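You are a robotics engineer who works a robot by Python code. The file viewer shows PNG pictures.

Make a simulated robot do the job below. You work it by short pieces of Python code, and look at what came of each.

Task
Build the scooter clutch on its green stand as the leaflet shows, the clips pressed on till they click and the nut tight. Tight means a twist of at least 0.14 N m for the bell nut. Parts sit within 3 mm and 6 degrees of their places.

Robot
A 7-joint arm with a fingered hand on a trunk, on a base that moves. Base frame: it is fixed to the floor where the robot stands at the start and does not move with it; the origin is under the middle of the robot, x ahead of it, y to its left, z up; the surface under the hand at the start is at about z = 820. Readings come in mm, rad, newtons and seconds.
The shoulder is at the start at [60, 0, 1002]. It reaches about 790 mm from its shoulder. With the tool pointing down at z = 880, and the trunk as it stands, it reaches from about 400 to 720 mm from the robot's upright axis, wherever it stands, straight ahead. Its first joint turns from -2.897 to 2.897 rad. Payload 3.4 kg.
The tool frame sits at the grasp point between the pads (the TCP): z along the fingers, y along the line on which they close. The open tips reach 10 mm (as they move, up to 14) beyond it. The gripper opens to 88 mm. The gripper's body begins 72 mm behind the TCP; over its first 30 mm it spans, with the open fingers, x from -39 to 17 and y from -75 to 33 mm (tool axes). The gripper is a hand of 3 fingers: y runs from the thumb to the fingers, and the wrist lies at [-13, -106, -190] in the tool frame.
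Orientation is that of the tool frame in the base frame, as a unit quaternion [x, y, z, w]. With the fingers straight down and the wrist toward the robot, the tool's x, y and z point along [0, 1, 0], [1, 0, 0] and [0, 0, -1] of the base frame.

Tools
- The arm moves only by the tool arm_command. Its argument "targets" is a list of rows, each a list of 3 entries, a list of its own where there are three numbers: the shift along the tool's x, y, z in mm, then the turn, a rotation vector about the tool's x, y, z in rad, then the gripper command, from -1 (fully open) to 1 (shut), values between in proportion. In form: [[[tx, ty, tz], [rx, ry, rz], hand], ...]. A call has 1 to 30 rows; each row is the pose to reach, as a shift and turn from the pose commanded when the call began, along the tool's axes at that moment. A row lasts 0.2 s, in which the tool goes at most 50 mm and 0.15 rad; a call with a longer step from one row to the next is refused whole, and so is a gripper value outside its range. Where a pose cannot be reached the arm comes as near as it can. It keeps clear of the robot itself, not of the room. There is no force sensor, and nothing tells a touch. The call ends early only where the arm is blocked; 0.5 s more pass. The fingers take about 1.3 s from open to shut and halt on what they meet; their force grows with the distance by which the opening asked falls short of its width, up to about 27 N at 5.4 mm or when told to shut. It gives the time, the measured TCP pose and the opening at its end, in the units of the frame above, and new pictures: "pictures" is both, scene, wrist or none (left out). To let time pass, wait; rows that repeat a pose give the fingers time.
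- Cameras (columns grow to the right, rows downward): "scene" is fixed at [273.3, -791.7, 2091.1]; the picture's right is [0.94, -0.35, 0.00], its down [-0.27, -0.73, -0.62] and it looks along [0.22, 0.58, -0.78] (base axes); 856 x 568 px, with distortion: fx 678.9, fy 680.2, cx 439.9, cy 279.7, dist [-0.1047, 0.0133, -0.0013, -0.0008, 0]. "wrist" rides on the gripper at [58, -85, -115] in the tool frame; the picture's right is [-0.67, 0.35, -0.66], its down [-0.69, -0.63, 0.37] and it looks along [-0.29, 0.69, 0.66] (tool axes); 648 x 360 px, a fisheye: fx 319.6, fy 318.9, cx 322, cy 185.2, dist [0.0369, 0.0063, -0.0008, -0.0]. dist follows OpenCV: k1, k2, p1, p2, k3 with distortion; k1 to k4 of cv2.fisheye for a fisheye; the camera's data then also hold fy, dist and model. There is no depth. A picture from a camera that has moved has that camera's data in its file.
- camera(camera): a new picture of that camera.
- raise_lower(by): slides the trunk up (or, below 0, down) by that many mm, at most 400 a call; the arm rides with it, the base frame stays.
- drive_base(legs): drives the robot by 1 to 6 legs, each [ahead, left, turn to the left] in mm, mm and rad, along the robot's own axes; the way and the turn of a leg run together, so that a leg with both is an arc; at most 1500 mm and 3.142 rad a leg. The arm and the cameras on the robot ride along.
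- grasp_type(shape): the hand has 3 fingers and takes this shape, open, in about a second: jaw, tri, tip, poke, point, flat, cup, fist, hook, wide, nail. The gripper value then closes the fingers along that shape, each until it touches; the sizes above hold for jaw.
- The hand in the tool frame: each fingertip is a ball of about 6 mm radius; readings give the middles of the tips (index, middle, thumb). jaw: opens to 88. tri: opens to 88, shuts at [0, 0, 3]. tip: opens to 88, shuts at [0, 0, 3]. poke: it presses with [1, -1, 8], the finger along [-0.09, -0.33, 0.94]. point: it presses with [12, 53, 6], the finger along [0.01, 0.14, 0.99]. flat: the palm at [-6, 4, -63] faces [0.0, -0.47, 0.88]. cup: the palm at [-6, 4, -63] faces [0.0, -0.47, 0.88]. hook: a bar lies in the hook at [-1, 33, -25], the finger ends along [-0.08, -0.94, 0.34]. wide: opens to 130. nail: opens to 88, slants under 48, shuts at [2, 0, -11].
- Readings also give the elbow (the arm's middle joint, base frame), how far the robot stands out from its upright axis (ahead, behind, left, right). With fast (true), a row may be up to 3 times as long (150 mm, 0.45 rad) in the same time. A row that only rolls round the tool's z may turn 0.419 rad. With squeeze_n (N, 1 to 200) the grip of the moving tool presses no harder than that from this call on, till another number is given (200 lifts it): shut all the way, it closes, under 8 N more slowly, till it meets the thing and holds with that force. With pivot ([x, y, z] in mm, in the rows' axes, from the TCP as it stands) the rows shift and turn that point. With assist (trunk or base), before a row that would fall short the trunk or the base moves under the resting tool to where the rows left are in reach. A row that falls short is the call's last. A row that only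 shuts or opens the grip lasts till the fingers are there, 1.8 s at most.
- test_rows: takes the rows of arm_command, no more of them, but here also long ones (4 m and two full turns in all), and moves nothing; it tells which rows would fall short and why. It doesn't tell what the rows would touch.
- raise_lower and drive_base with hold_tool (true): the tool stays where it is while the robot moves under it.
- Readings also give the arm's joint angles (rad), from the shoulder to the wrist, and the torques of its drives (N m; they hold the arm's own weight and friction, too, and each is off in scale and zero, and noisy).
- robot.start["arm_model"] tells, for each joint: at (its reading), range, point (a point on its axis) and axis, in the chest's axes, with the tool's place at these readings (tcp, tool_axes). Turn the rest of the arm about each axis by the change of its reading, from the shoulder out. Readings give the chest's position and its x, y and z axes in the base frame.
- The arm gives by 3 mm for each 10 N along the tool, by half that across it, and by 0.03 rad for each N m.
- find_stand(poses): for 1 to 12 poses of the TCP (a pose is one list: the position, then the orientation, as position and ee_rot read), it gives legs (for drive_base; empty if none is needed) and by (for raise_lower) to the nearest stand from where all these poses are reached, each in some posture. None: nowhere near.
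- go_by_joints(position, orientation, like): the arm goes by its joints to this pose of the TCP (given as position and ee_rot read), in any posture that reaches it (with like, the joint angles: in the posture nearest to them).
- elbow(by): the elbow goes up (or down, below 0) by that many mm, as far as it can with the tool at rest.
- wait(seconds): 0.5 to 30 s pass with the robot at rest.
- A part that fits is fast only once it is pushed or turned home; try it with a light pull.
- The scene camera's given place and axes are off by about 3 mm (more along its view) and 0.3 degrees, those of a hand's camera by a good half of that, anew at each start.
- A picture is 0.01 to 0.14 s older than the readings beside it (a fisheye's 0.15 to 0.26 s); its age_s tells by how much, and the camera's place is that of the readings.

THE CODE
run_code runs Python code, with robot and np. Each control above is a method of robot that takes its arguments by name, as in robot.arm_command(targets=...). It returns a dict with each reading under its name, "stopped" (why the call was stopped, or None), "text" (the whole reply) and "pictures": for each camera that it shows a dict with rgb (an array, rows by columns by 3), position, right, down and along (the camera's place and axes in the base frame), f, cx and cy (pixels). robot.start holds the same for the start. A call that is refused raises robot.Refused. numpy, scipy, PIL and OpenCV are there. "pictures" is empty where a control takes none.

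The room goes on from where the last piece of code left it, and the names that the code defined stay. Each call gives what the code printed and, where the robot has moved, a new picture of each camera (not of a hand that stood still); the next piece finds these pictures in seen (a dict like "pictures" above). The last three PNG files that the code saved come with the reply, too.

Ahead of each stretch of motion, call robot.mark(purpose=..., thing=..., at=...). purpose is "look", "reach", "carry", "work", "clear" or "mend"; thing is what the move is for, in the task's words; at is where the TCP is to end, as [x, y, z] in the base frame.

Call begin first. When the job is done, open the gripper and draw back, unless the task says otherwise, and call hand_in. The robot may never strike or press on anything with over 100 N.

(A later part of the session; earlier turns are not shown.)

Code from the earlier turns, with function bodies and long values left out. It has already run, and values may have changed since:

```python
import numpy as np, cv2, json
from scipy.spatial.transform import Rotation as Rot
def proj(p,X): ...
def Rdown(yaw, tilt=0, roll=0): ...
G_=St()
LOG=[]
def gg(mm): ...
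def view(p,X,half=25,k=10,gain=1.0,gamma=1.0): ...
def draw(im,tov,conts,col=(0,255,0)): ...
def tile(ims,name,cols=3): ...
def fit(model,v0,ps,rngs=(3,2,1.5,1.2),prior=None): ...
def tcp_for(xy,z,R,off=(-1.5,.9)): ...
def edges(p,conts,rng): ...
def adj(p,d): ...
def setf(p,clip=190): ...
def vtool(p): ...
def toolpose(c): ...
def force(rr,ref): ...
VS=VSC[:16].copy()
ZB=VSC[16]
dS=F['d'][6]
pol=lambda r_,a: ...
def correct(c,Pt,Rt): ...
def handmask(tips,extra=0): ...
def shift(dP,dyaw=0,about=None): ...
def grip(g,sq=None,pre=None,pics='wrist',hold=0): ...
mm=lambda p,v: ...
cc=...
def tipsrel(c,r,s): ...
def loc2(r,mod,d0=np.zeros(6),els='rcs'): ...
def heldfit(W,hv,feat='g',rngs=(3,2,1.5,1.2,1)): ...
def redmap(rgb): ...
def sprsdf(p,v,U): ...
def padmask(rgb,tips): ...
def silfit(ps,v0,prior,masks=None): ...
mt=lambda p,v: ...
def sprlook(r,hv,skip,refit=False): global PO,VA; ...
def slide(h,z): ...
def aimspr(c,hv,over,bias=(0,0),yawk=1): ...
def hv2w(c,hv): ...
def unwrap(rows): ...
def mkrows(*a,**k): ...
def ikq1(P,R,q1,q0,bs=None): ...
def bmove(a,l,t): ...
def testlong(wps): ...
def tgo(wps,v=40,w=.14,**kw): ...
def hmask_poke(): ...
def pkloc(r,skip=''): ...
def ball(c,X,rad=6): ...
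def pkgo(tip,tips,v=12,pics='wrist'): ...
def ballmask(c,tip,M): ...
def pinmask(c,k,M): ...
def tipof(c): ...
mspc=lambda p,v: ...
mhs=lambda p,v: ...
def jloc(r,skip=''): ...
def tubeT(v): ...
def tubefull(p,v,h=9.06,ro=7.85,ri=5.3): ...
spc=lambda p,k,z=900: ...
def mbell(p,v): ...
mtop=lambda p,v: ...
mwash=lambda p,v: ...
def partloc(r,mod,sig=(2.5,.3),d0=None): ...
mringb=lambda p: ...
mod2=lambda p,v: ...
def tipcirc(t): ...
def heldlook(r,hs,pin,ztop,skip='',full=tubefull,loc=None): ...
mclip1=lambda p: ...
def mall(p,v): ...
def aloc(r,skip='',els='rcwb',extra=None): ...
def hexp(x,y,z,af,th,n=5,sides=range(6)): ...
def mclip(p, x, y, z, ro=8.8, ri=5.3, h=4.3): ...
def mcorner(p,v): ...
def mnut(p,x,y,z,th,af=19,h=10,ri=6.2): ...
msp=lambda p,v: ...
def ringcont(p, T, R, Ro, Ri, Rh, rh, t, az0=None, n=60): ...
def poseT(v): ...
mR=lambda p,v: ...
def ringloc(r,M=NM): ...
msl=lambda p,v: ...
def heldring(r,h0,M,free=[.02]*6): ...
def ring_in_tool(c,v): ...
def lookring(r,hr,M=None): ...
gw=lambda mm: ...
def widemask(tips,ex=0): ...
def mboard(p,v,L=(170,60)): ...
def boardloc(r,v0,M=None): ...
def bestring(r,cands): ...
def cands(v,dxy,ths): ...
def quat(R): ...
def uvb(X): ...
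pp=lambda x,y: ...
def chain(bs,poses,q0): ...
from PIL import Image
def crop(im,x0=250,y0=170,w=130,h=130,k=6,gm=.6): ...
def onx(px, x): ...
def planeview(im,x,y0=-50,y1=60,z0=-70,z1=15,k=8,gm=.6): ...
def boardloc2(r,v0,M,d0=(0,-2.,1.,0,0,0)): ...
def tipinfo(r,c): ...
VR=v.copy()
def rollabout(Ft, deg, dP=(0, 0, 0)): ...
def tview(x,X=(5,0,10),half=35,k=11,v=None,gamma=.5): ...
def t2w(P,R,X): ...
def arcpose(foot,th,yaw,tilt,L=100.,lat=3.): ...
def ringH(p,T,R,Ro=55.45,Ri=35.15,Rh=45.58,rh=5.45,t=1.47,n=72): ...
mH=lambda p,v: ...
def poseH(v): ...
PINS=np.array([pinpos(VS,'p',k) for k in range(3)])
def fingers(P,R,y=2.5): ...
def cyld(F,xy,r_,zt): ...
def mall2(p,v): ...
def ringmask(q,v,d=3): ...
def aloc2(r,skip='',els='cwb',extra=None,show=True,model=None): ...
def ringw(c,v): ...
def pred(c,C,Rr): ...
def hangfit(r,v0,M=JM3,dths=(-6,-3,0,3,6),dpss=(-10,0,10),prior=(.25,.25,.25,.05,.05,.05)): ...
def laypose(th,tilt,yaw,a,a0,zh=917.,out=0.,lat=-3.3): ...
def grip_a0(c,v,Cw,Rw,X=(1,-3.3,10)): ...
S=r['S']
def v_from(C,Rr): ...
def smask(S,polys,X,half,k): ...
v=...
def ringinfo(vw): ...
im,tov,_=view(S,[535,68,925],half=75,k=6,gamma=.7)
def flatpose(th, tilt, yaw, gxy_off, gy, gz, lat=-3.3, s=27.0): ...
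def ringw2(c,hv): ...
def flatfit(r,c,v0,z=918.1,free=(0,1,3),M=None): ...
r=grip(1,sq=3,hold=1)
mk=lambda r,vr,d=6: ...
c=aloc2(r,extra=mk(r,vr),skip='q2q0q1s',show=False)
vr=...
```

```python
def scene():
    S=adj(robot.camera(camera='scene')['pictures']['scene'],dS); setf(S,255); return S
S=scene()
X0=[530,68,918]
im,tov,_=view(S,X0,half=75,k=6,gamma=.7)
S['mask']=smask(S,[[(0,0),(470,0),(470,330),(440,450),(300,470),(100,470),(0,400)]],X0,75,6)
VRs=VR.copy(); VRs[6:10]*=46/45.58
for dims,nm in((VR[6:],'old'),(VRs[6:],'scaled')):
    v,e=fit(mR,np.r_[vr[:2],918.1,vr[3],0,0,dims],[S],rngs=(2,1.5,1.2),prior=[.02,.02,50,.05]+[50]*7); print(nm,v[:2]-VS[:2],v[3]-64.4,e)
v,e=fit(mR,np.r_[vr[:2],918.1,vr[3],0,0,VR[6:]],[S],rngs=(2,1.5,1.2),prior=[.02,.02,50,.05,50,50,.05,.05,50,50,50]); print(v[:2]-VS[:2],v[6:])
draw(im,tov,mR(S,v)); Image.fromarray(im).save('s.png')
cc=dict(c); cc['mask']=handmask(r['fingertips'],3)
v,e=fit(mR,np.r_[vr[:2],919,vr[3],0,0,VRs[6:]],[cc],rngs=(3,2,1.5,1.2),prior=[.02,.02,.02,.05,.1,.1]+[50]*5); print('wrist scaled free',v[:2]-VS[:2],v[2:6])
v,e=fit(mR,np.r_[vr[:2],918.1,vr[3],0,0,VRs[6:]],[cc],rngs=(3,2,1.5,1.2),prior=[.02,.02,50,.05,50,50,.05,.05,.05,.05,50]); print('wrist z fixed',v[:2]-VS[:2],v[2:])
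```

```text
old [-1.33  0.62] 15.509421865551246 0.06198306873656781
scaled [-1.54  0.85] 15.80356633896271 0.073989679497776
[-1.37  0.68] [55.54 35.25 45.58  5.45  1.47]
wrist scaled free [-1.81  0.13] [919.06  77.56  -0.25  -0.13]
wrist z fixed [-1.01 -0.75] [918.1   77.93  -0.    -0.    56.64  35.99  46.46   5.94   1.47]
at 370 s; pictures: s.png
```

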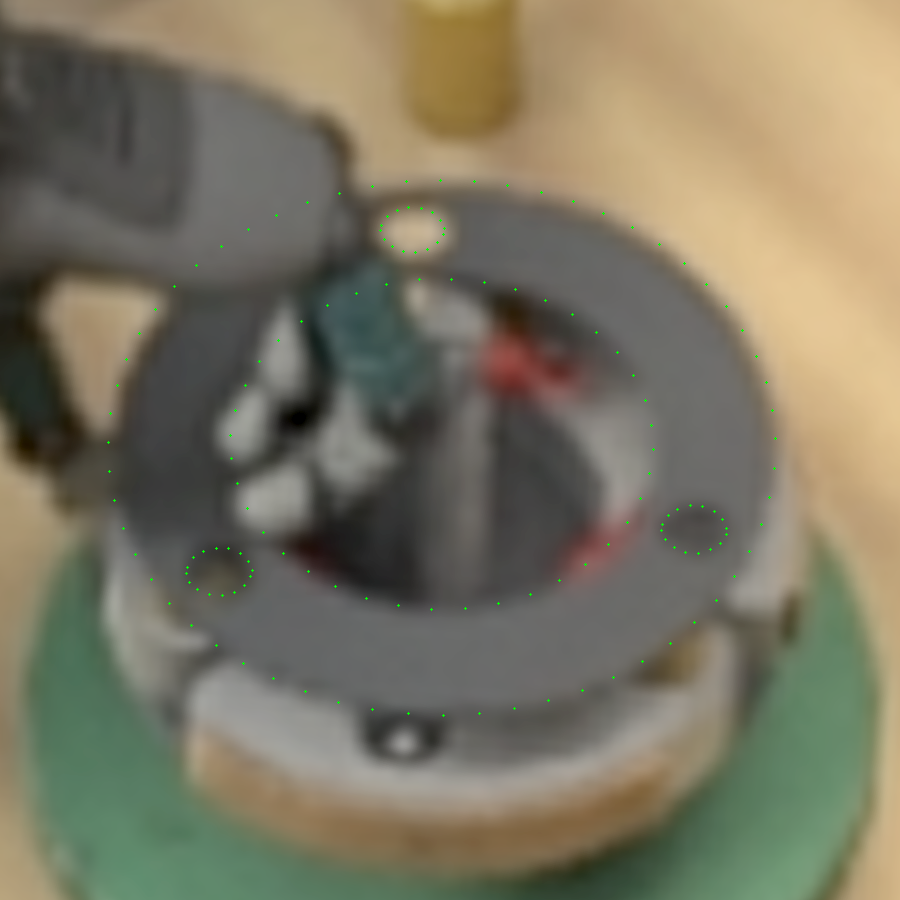

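```python
Pe,Re=toolpose(c); ctr=np.r_[VS[:2]+[-1.4,.2],918]+(G_.P-Pe)
wps=[(*shift((1.4*f,-.2*f,0),-13.3*f,ctr),1) for f in(.33,.66,1)]
r=tgo(wps,v=2.5,w=.035,pics='both')
vr=np.r_[VS[:2],918.1,64.4,0,0,VRs[6:]]; VRold=VR.copy(); VR[6:]=VRs[6:]
c=aloc2(r,extra=mk(r,vr),skip='q2q0q1s',show=False)
vr=flatfit(r,c,vr,918.5,free=(0,1,2,3,4,5))
```

```text
t 372.8 aim [488.85  85.53 922.87] est-aim [-0.88 -0.26 -0.29] rerr [-0.27 -0.01  0.1 ] gap 12.7 None
   tips [[5.1, 13.1, 4.1], [-9.6, 13.7, 3.8], [-1.6, -14.8, 3.1]] q [-2.005, 0.382, -1.513, 2.135, -0.347, 0.874, 1.576] tau [-0.25, -2.63, -2.97, -4.14, -0.12, -0.05, 0.06]
loc [ 1.57  0.69 -0.6   0.03 -0.08 -0.18] [0.24] [489.41  85.86 922.  ]
sc 41.5 centre-VS [-1.57 -1.86] z 917.0 spin err 1.7 tilt [4.85 4.36]
  hole-pin0 [-2.87 -1.76] z 919.1
  hole-pin1 [-0.92 -3.28] z 920.0
  hole-pin2 [-0.91 -0.53] z 911.8
  in tool [43.64  0.28 -5.74 91.9   2.86  6.97]
at 373 s; pictures: scene, wrist, b.png
```

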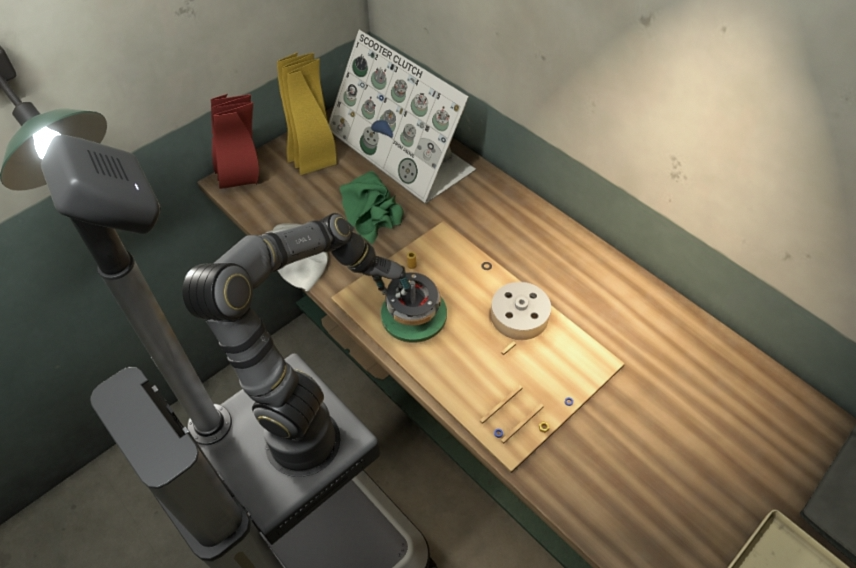

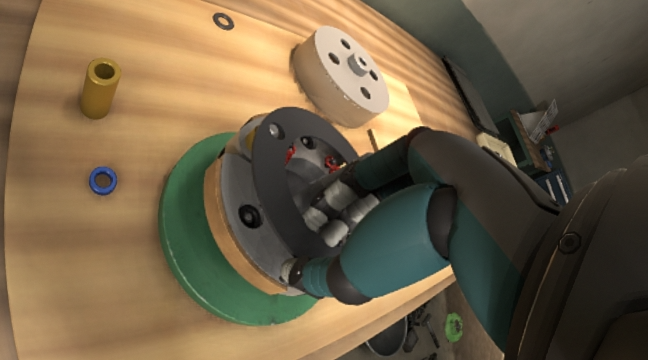

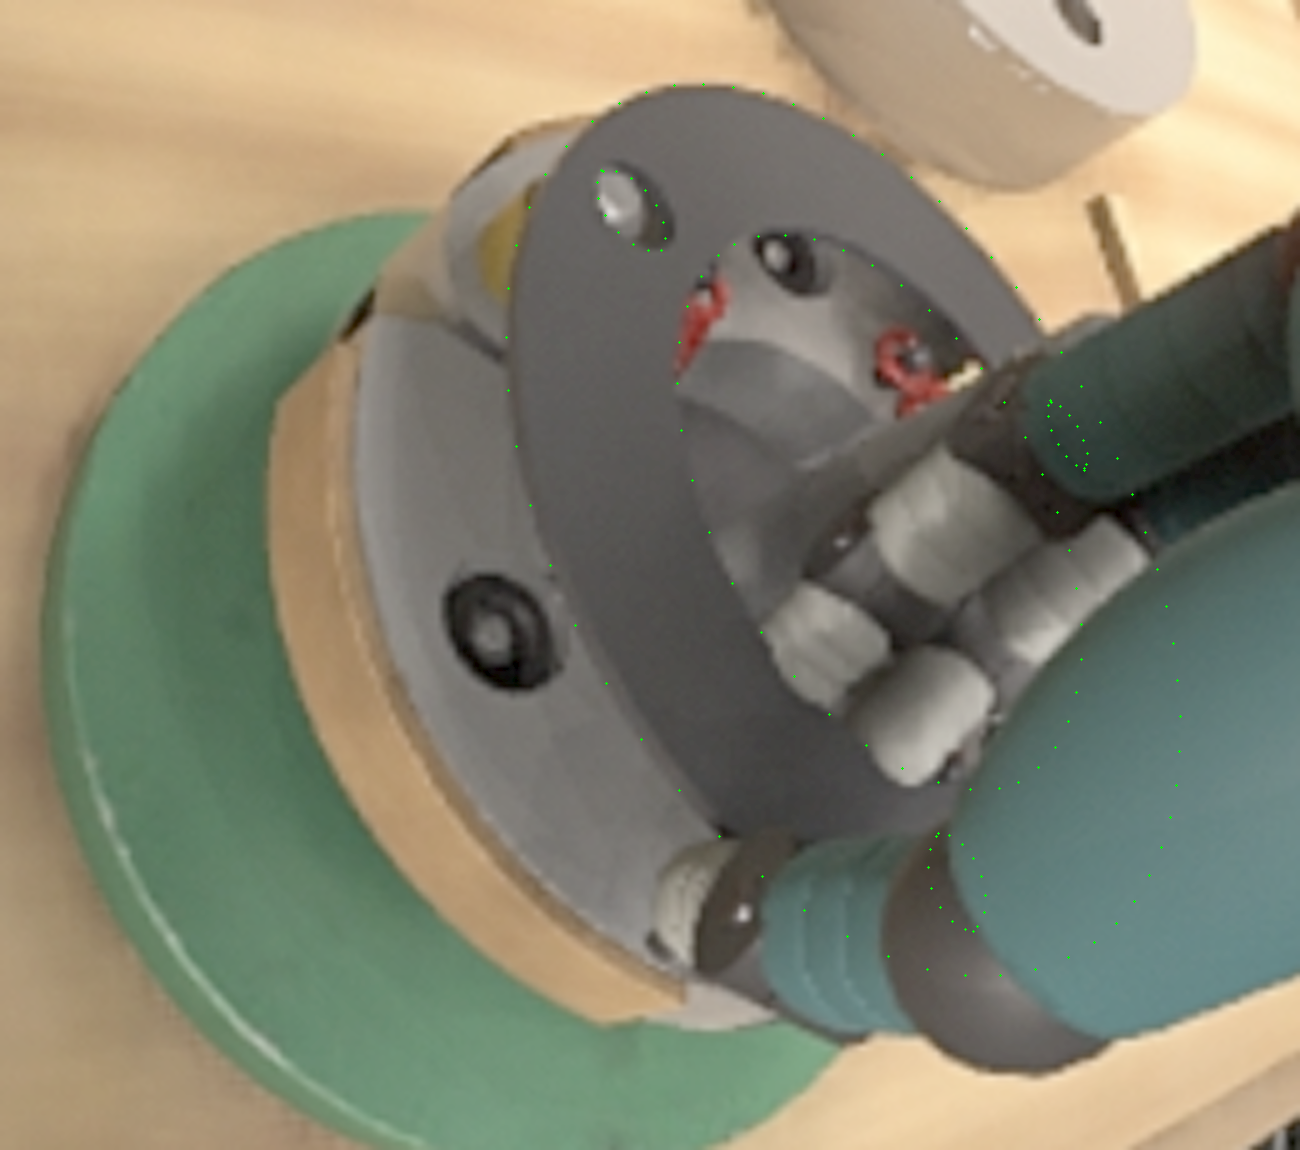

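```python
Pe,Re=toolpose(c); ctr=np.r_[PINS[2],918]+(G_.P-Pe)
r=tgo([(*shift((0,0,-.6),-2.3,ctr),1)],v=1,w=.015,pics='both')
c=aloc2(r,extra=mk(r,vr),skip='q2q0q1s',show=False)
vr=flatfit(r,c,vr,vr[2],free=(0,1,2,3,4,5))
```

```text
t 374.6 aim [490.76  88.07 922.16] est-aim [ 0.6   0.59 -1.23] rerr [-0.01  0.2   0.1 ] gap 11.0 None
   tips [[5.2, 10.7, 3.4], [-8.7, 11.0, 2.8], [0.8, -11.9, 2.5]] q [-1.922, 0.41, -1.443, 2.098, -0.311, 0.897, 1.58] tau [-0.47, -3.89, -3.86, -4.41, -0.32, -0.14, 0.0]
loc [ 0.79  0.91 -1.38 -0.06 -0.13 -0.22] [0.23] [492.05  89.26 919.76]
sc 33.3 centre-VS [-0.7   0.38] z 917.5 spin err -6.9 tilt [-0.49 11.71]
  hole-pin0 [ 3.42 -2.7 ] z 912.2
  hole-pin1 [0.57 5.99] z 926.7
  hole-pin2 [-6.08 -2.14] z 913.6
  in tool [42.64  0.14 -2.86 86.37 -5.53 10.88]
at 375 s; pictures: scene, wrist, b.png
```

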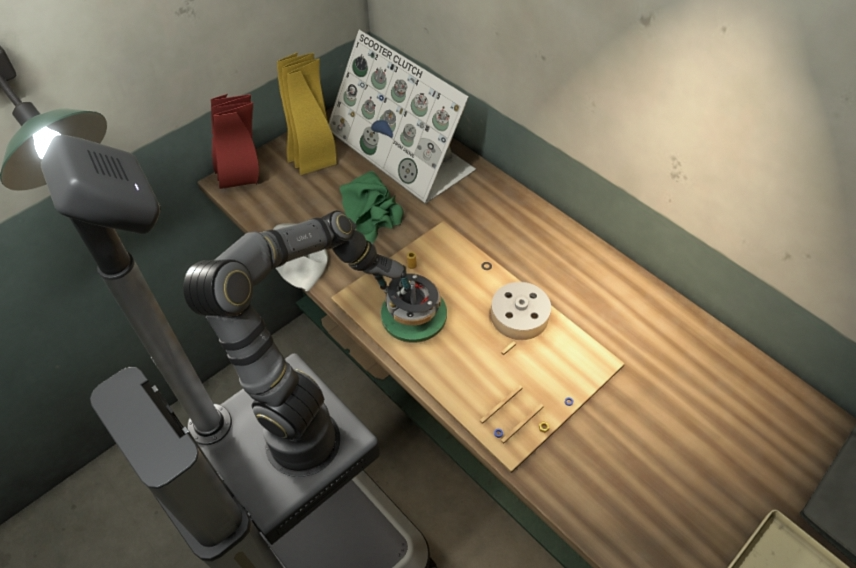

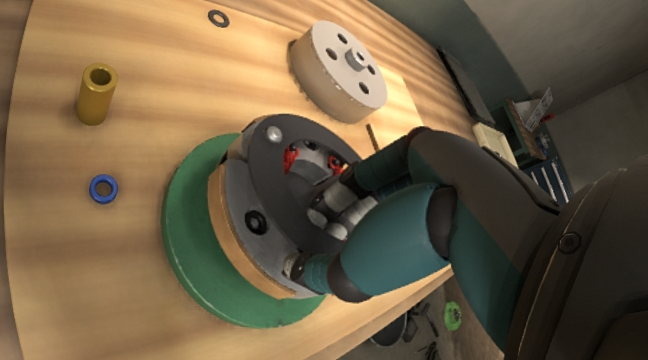

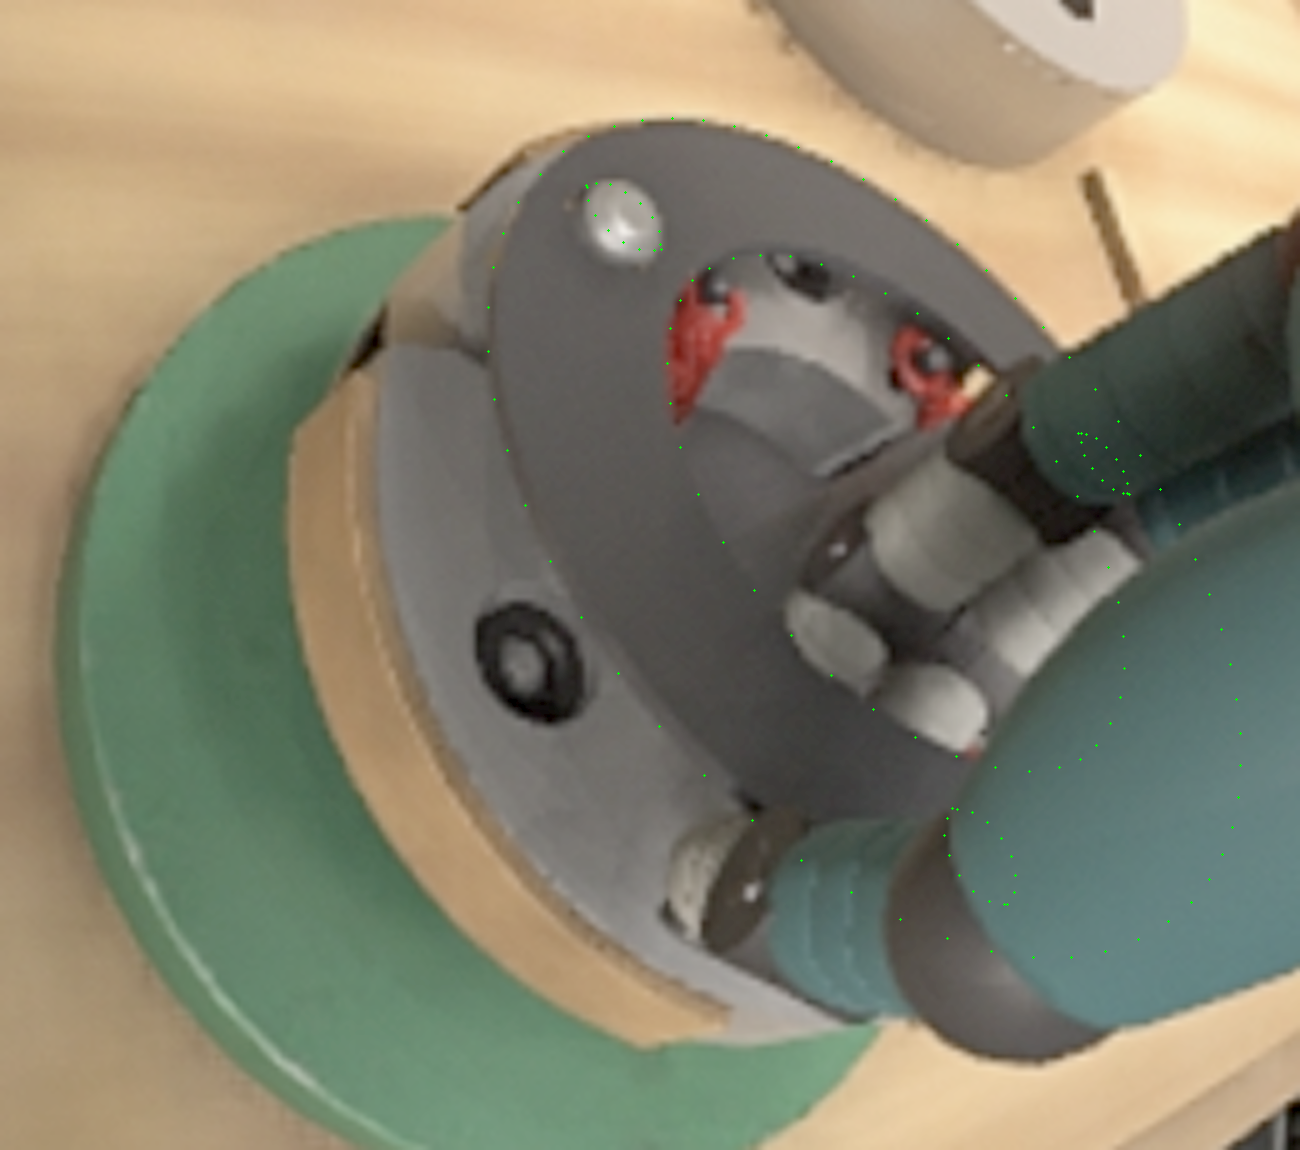

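```python
robot.mark(purpose='clear',thing='side plate',at=[490.,90.,921.])
d=np.r_[pol(1.8,152),.5]
r=tgo([(G_.P+d*.5,G_.R,gg(17)),(G_.P+d,G_.R,gg(24.5))],v=.5,w=.015,pics='both')
vr=np.r_[VS[:2],909.2,64.4,0,0,VRs[6:]]
c=aloc2(r,extra=mk(r,vr),skip='q2q0q1s',show=False)
vr=flatfit(r,c,vr,vr[2],free=(0,1,2,3,4,5))
```

```text
t 376.8 aim [489.41  89.15 922.16] est-aim [-0.87 -0.57 -0.69] rerr [-0.05 -0.04 -0.04] gap 23.5 None
   tips [[5.0, 17.2, 4.3], [-9.4, 18.7, 2.7], [-0.2, -19.6, 3.0]] q [-1.939, 0.408, -1.454, 2.098, -0.312, 0.904, 1.585] tau [-0.56, -3.17, -4.65, -4.78, -0.54, -0.52, -0.02]
loc [ 1.71  1.02  0.42  0.07 -0.03 -0.1 ] [0.27] [490.14  89.65 921.81]
sc 39.5 centre-VS [-0.28 -0.59] z 910.1 spin err -8.5 tilt [-0.69 -0.15]
  hole-pin0 [ 5.42 -4.33] z 909.7
  hole-pin1 [0.12 6.21] z 910.0
  hole-pin2 [-6.36 -3.64] z 910.7
  in tool [ 45.2    0.15 -12.32  84.22  -0.17   0.35]
at 377 s; pictures: scene, wrist, b.png
```

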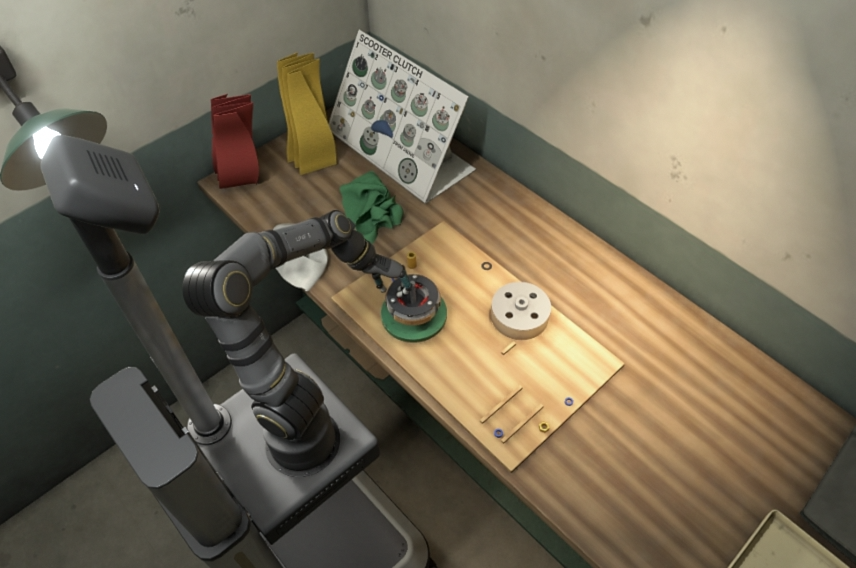

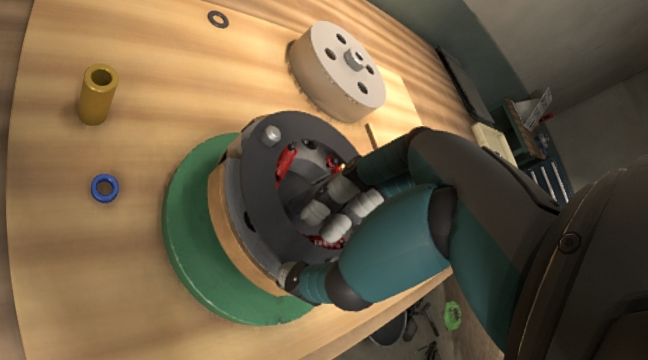

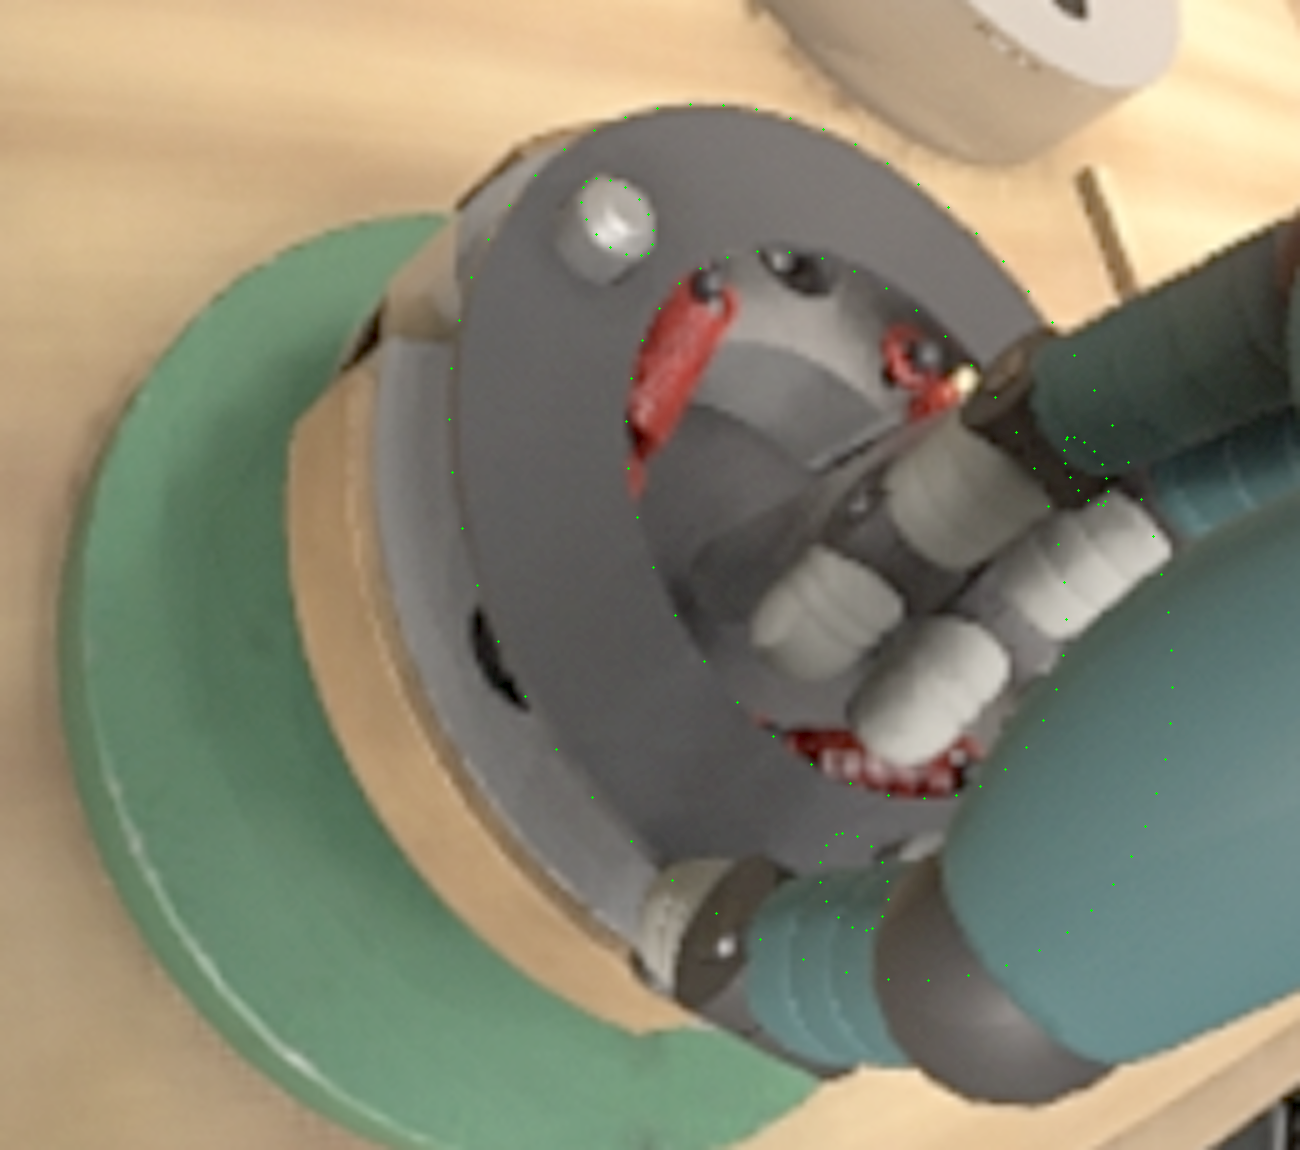

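```python
ims=[]
for i in(-1,-8,-9,-10):
    x=LOG[i]
    if 'W' in x: ims.append(view(x['W'],[524.1,182.6,836],half=16,k=14,gamma=.7)[0])
tile(ims,'z.png',4)
```

```text
at 377 s; pictures: z.png
```

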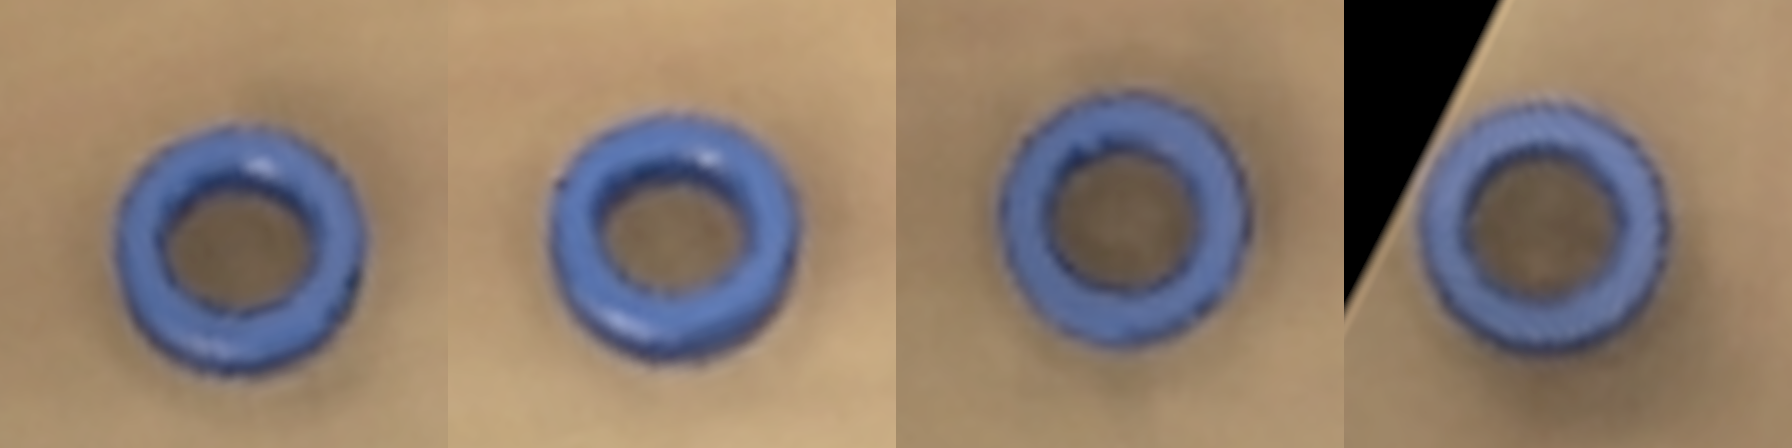

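```python
def clipsil(p,x,y,z,ro,ri,h,e,n=36,hole=True):
    C=np.array([x,y,z+h/2]); d=p['position']-C; d/=np.linalg.norm(d); az=np.arctan2(d[1],d[0]); el=np.arcsin(d[2])
    rt=np.array([-np.sin(az),np.cos(az),0]); up=np.cross(d,rt)
    a=np.linspace(0,2*np.pi,n,endpoint=False); N=np.cos(a)[:,None]*rt+np.sin(a)[:,None]*up
    hz=N[:,:2]/np.linalg.norm(N[:,:2],axis=1)[:,None]; sg=np.tanh(N[:,2]*12)
    out=[C+np.c_[hz*(ro-e),sg*(h/2-e)]+e*N]
    if hole:
        for s in(0,1):
            a=np.radians(np.linspace(40,140,7)+180*s); N=np.cos(a)[:,None]*rt+np.sin(a)[:,None]*up
            hz=N[:,:2]/np.linalg.norm(N[:,:2],axis=1)[:,None]; sg=np.sign(N[:,2])
            out.append(C+np.c_[-hz*(ri+e),sg*(h/2-e)]+e*N)
    return out
ims=[]; ps=[]
for i,x in enumerate(LOG):
    if i>=174 and 'W' in x:
        W=x['W']; X=np.array([524.1,182.6,836]); uv=proj(W,X)[0]; d=W['position']-X; el=np.degrees(np.arcsin(d[2]/np.linalg.norm(d)))
        if 10<uv[0]<640 and 10<uv[1]<350 and not handmask(x['fingertips'],6)[int(uv[1]),int(uv[0])]:
            p=dict(W); p.pop('mask',None); setf(p,255)
            v,e=fit(lambda p,v:clipsil(p,v[0],v[1],ZB,9,5.3,v[2],1.5,hole=False),[524.1,182.6,5],[p],rngs=(6,4,3,2,1.5),prior=[.01,.01,.3])
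            print(i,'el %.0f D %.0f'%(el,np.linalg.norm(d)),v,e); ps.append((p,v,el))
sel=sorted(ps,key=lambda t:t[2]); sel=sel[:3]+sel[-12::3]
def f2(v):
    return v
class MV:
    pass
def modelM(p,v): return clipsil(p,v[4+2*p['ix']],v[5+2*p['ix']],ZB,v[0],v[1],v[2],v[3],hole=p['el']>45)
pp=[]
for j,(p,v,el) in enumerate(sel): p['ix']=j; p['el']=el; pp.append(p)
v0=np.r_[9,5.3,5,1.5,np.concatenate([v[:2] for p,v,el in sel])]
vv,e=fit(modelM,v0,pp,rngs=(2,1.5,1.2,1.2)); print(vv[:4],e)
ims=[]
for p in pp:
    im,tov,_=view(p,[vv[4+2*p['ix']],vv[5+2*p['ix']],836],half=14,k=14,gamma=.7); ims.append(draw(im,tov,modelM(p,vv)))
tile(ims,'z.png',4)
```

```text
174 el 26 D 294 [523.09 185.35   4.84] 0.2375327051321673
175 el 25 D 294 [521.86 183.42   5.03] 0.22014184733477374
176 el 23 D 291 [524.15 184.97   5.01] 0.2132479517936142
177 el 23 D 291 [524.02 184.59   4.8 ] 0.2506392140519203
178 el 25 D 294 [521.58 182.26   5.42] 0.13329350747216032
179 el 26 D 298 [523.47 183.3    4.95] 0.2480420000935272
187 el 30 D 297 [521.77 184.51   5.97] 0.2591541793437745
188 el 36 D 308 [523.16 182.47   3.79] 0.1655202194592027
192 el 82 D 271 [521.83 182.03 -20.95] 0.22319374067437697
193 el 79 D 248 [524.43 182.34 -10.2 ] 0.1978875442898078
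194 el 64 D 236 [522.91 182.13   5.9 ] 0.06240338897023773
195 el 58 D 229 [522.69 182.91  -0.06] 0.191196438601385
196 el 59 D 234 [522.47 181.69  -0.44] 0.1578474860968503
197 el 60 D 232 [522.35 181.27   5.82] 0.1417255707658131
198 el 60 D 232 [522.15 181.52   5.85] 0.09415934654677785
199 el 66 D 219 [522.14 182.1    6.07] 0.10382731350379387
200 el 68 D 215 [523.06 182.26  -2.82] 0.19133712455984242
201 el 67 D 216 [521.94 181.44   5.8 ] 0.11579493425814025
[ 8.91  5.37  3.48 -0.47] 0.1513888820733864
at 377 s; pictures: z.png
```

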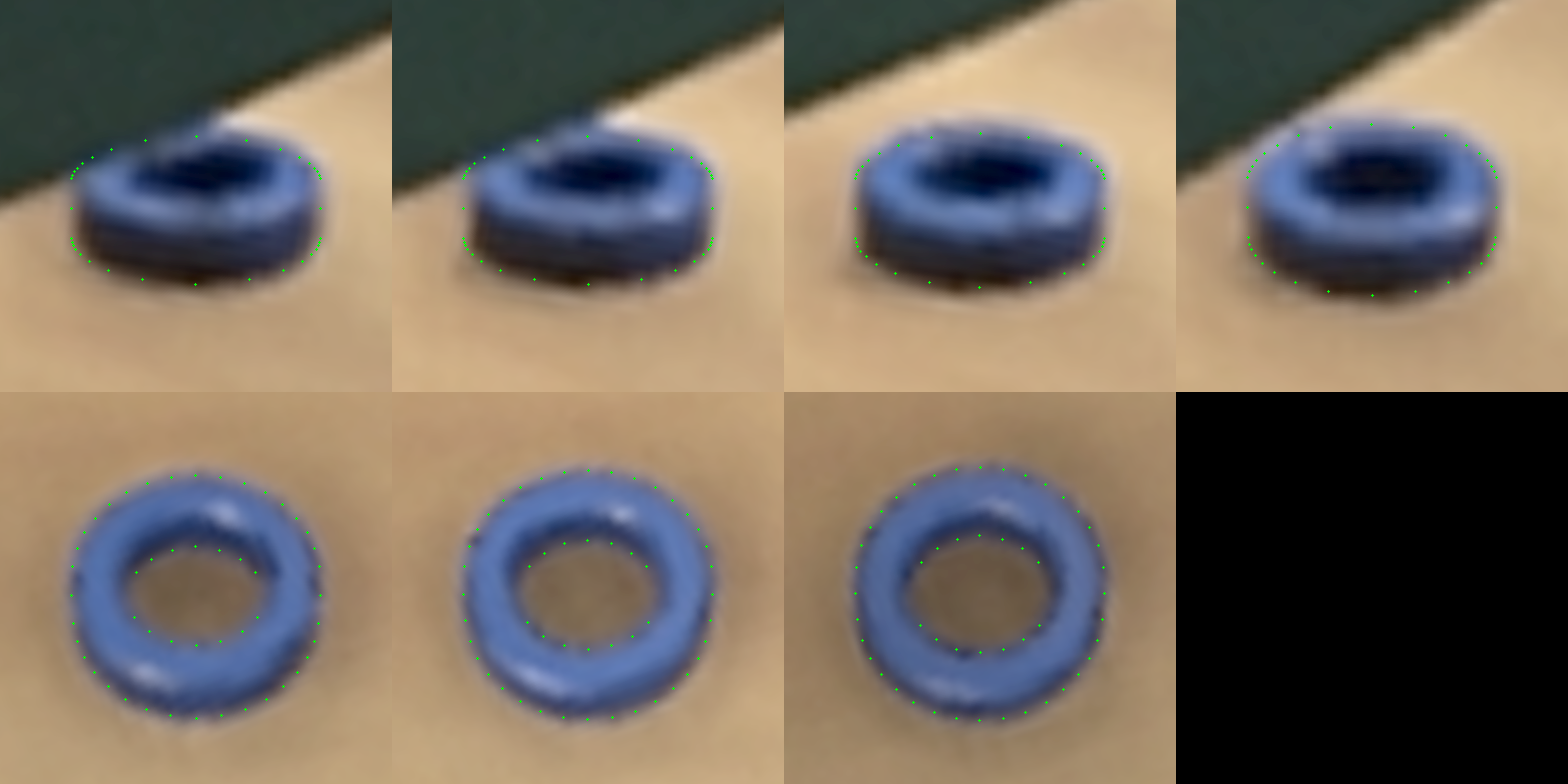

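```python
CL=dict(ro=8.9,ri=5.3,h=5.3,e=1.1)
mcl=lambda xy,z=None: (lambda p,v: clipsil(p,xy[0],xy[1],ZB if z is None else z,**CL))
C1=np.array([524.1,182.6]); Rc=Rdown(-26)
Ph=tcp_for(C1,ZB+24,Rc,(-1.6,0))
robot.mark(purpose='reach',thing='clip',at=[float(x) for x in tcp_for(C1,ZB+8,Rc,(-1.6,0))])
wps=[(G_.P+[-3,3,14],G_.R,G_.g,7),(np.array([494.,125,938]),Rc,gg(28),20),(Ph+[-6,-8,45],Rc,gg(31),22),(Ph,Rc,gg(31),16)]
r=tgo(wps,v=20,w=.1,pics='both'); ref=r
def cliploc(r,xy,z=None):
    W=r['W']; W['mask']=handmask(r['fingertips'],2); setf(W,255)
    best=None
    for dx,dy in((0,0),(2,0),(-2,0),(0,2),(0,-2),(3,3),(-3,-3),(3,-3),(-3,3)):
        m=lambda p,v: clipsil(p,v[0],v[1],v[2],**CL)
        v,e=fit(m,[xy[0]+dx,xy[1]+dy,ZB if z is None else z],[W],rngs=(5,3,2,1.5,1.2),prior=[.01,.01,.6])
        E,N,Wt=edges(W,m(W,v),1.5); res=((proj(W,np.vstack(m(W,v)))-E)*N).sum(1); sc=(Wt*(abs(res)<.5)).sum()
        if best is None or sc>best[0]: best=(sc,v)
    v=best[1]; Pe,Re=toolpose(W); print('clip',v,'sc %.1f'%best[0],'in tool',Re.T@(v-Pe))
    im,tov,_=view(W,v+[0,0,3],half=28,k=14,gamma=.7); draw(im,tov,m(W,v)); Image.fromarray(im).save('b.png')
    return v
vc=cliploc(r,C1)
```

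```text
t 379.6 aim [524.8  184.04 857.28] est-aim [-1.52  1.48 -0.39] rerr [0.13 0.22 0.17] gap 29.5 None
   tips [[5.5, 21.2, 4.9], [-9.3, 20.2, 3.0], [-1.4, -21.9, 2.5]] q [-1.421, 0.771, -0.983, 1.719, -0.024, 0.855, 1.487] tau [-0.7, -10.1, -6.1, -3.31, -0.28, -0.16, 0.06]
clip [520.94 184.73 832.98] sc 30.0 in tool [-1.74 -1.64 23.93]
at 380 s; pictures: scene, wrist, b.png
```

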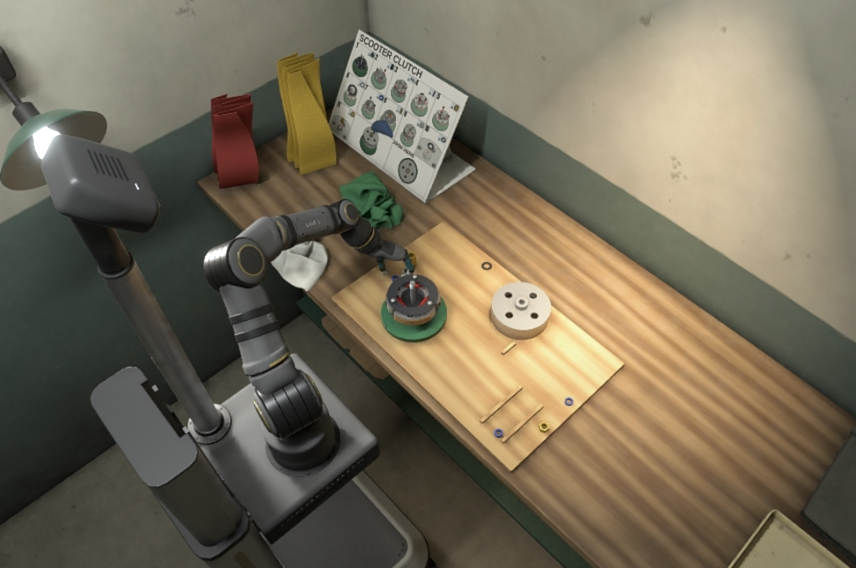

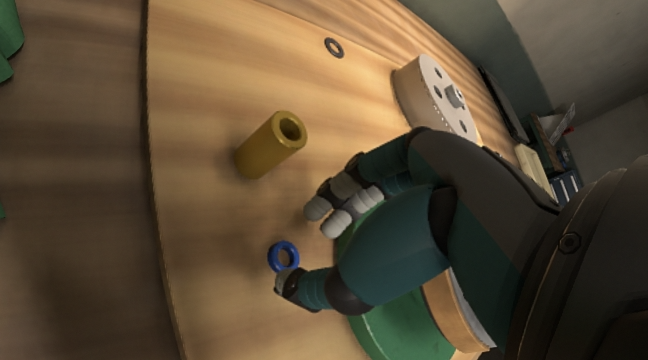

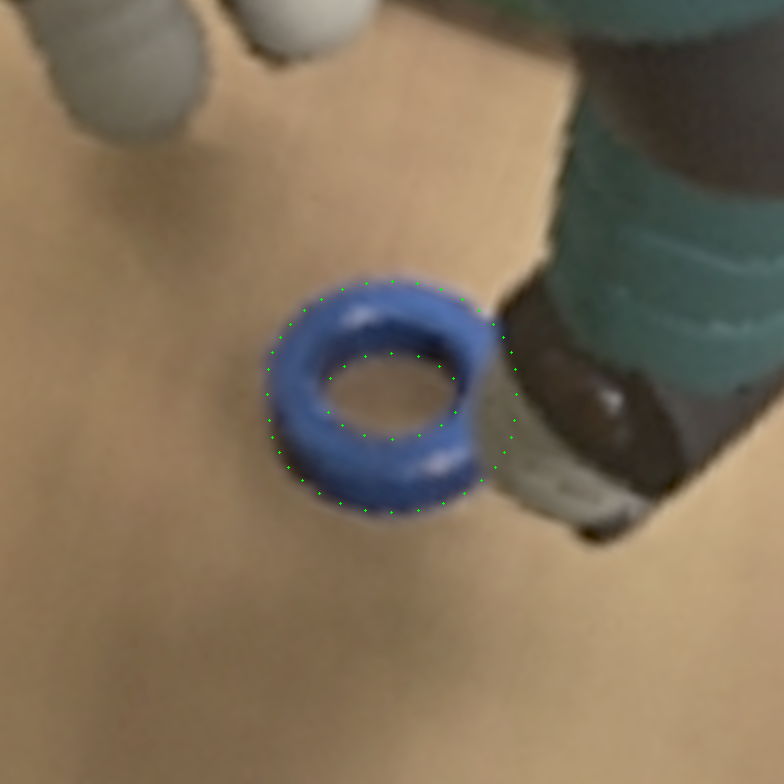

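```python
Pe,Re=toolpose(r['W'])
Pt=tcp_for(vc[:2],vc[2]+8.2,Rc,(-1.6,.5))
P,R=correct(r['W'],Pt,Rc)
r=tgo([(P+[0,0,4],R,gg(26),6),(P,R,gg(26),2)],v=5,pics='wrist'); print(force(r,ref))
vc2=cliploc(r,vc[:2],vc[2])
```

```text
t 381.0 aim [521.65 185.94 841.29] est-aim [-0.52  0.43  0.41] rerr [0.18 0.32 0.1 ] gap 25.8 None
   tips [[4.4, 19.2, 4.0], [-9.6, 18.6, 3.1], [-0.8, -20.3, 1.9]] q [-1.412, 0.801, -0.963, 1.724, -0.012, 0.827, 1.501] tau [0.07, -10.09, -5.58, -3.59, -0.16, -0.11, -0.03]
[0.01 0.1  1.06]
clip [521.26 183.61 832.87] sc 30.8 in tool [-2.43  1.37  8.82]
at 381 s; pictures: scene, wrist, b.png
```

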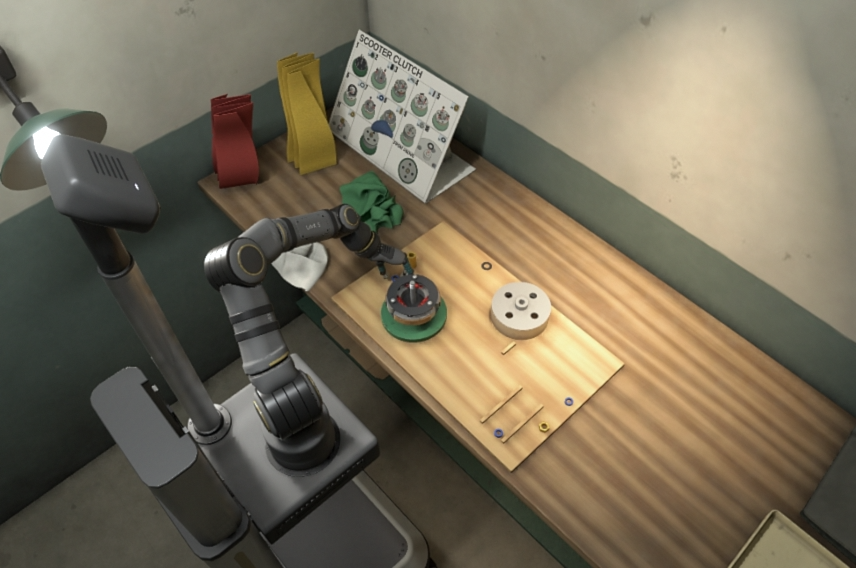

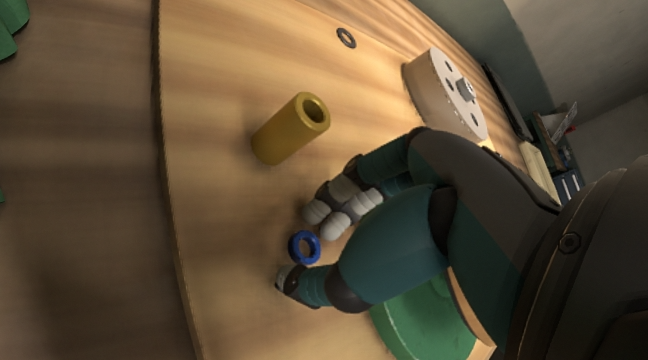

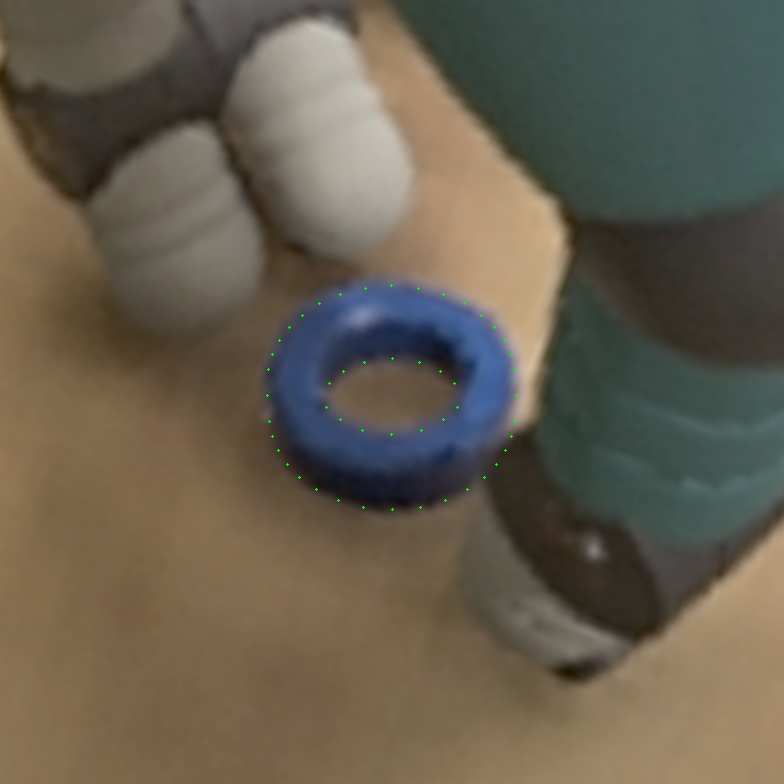

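```python
R=G_.R@Rot.from_euler('x',-2.2,degrees=True).as_matrix(); print(R[:,1])
r=tgo([(G_.P+G_.R@[-.5,.6,1.2],R,G_.g)],v=2,w=.04,pics='none'); print(force(r,ref))
r=grip(1,sq=5,hold=1); print(force(r,ref))
def clipheld(r,z0=8.,show=True,M=None):
    q=vtool(r['W']); q['mask']=handmask(r['fingertips'],0) if M is None else M
    b=q['rgb'].astype(float); blue=((b[...,2]-b[...,0])>18)&((b[...,2]-b[...,1])>10)
    m=lambda p,v: clipsil(p,v[0],v[1],v[2],**CL)
    im,tov,_=view(q,(0,-1.5,-5),half=22,k=18,gamma=.65)
    return q,im,tov,m
q,im,tov,m=clipheld(r); Image.fromarray(draw(im,tov,m(q,[.5,-1.6,-8]))).save('b.png')
```

```text
[ 0.9  -0.44  0.04]
t 381.6 aim [521.76 185.4  840.25] est-aim [ 0.74 -0.1   2.45] rerr [ 0.37 -0.16 -0.09] gap 25.8 None
   tips [[4.4, 19.2, 4.0], [-9.6, 18.6, 3.1], [-0.1, -19.4, 3.3]] q [-1.44, 0.824, -0.984, 1.731, -0.031, 0.819, 1.532] tau [-0.22, -9.35, -6.32, -2.39, -0.33, -0.11, 0.01]
[-1.19  0.89  1.93]
t 383.0 gap 7.0 tips [[5.4, 5.8, 4.0], [-9.5, 9.6, 2.6], [0.1, -13.7, 2.8]] None
[-0.32  1.05  3.09]
at 383 s; pictures: scene, wrist, b.png
```

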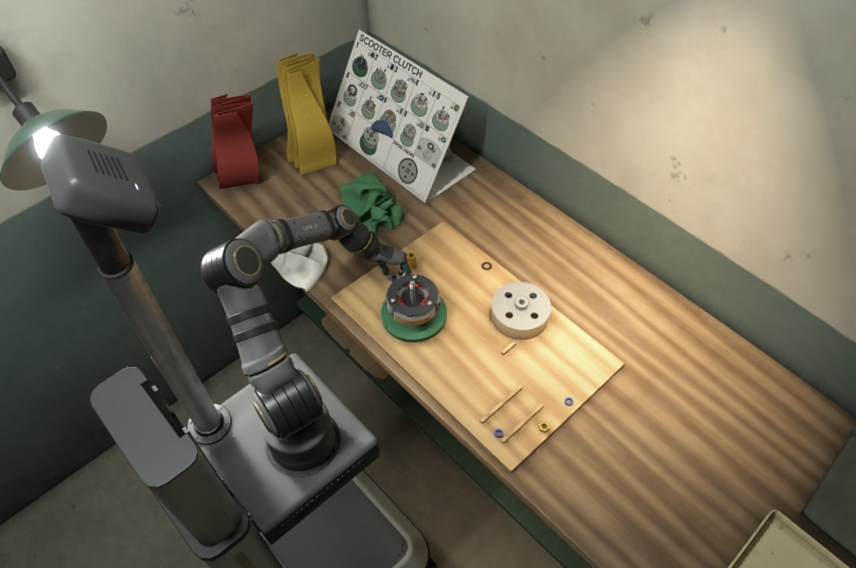

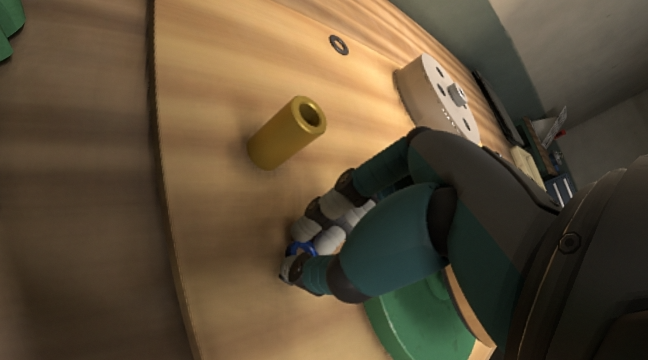

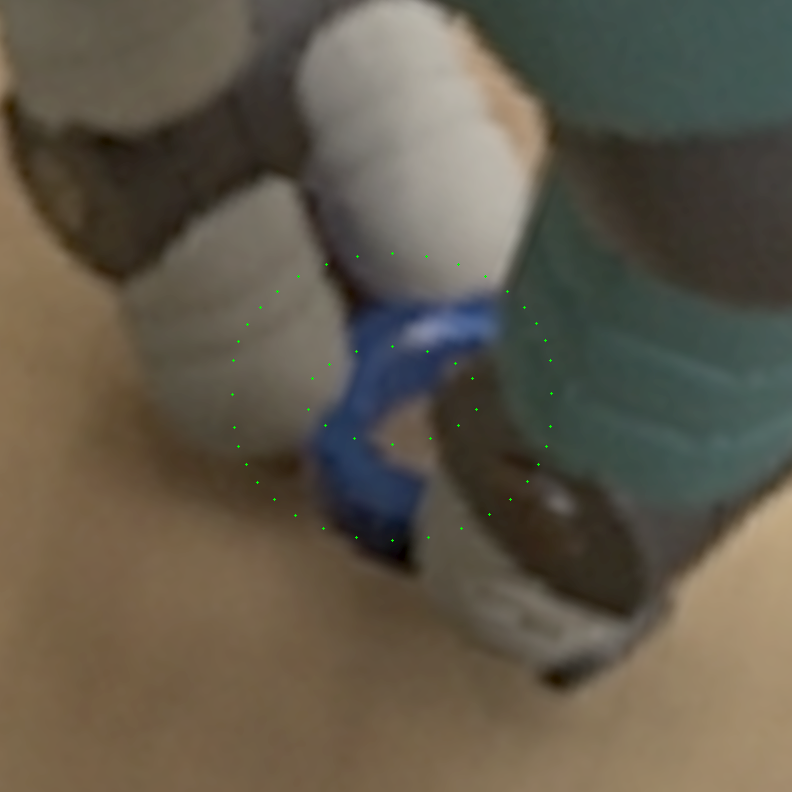

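```python
robot.mark(purpose='carry',thing='clip',at=[551.,111.,925.])
r=tgo([(G_.P+[0,0,12],G_.R,1)],v=5,pics='wrist')
q,im,tov,m=clipheld(r); Image.fromarray(draw(im,tov,m(q,[-2,-4,-8]))).save('b.png'); print(tipcirc(r['fingertips']))
```

```text
t 384.4 aim [522.06 185.36 853.23] est-aim [ 1.28 -0.36 -0.1 ] rerr [ 0.12 -0.16 -0.06] gap 4.2 None
   tips [[5.8, 1.6, 2.3], [-9.0, 8.0, 2.4], [1.4, -8.7, 1.5]] q [-1.452, 0.801, -1.002, 1.728, -0.042, 0.841, 1.525] tau [-0.39, -10.83, -6.42, -3.54, -0.3, -0.06, -0.02]
(array([-3.84, -0.37]), np.float64(9.836889685213908))
at 384 s; pictures: scene, wrist, b.png
```

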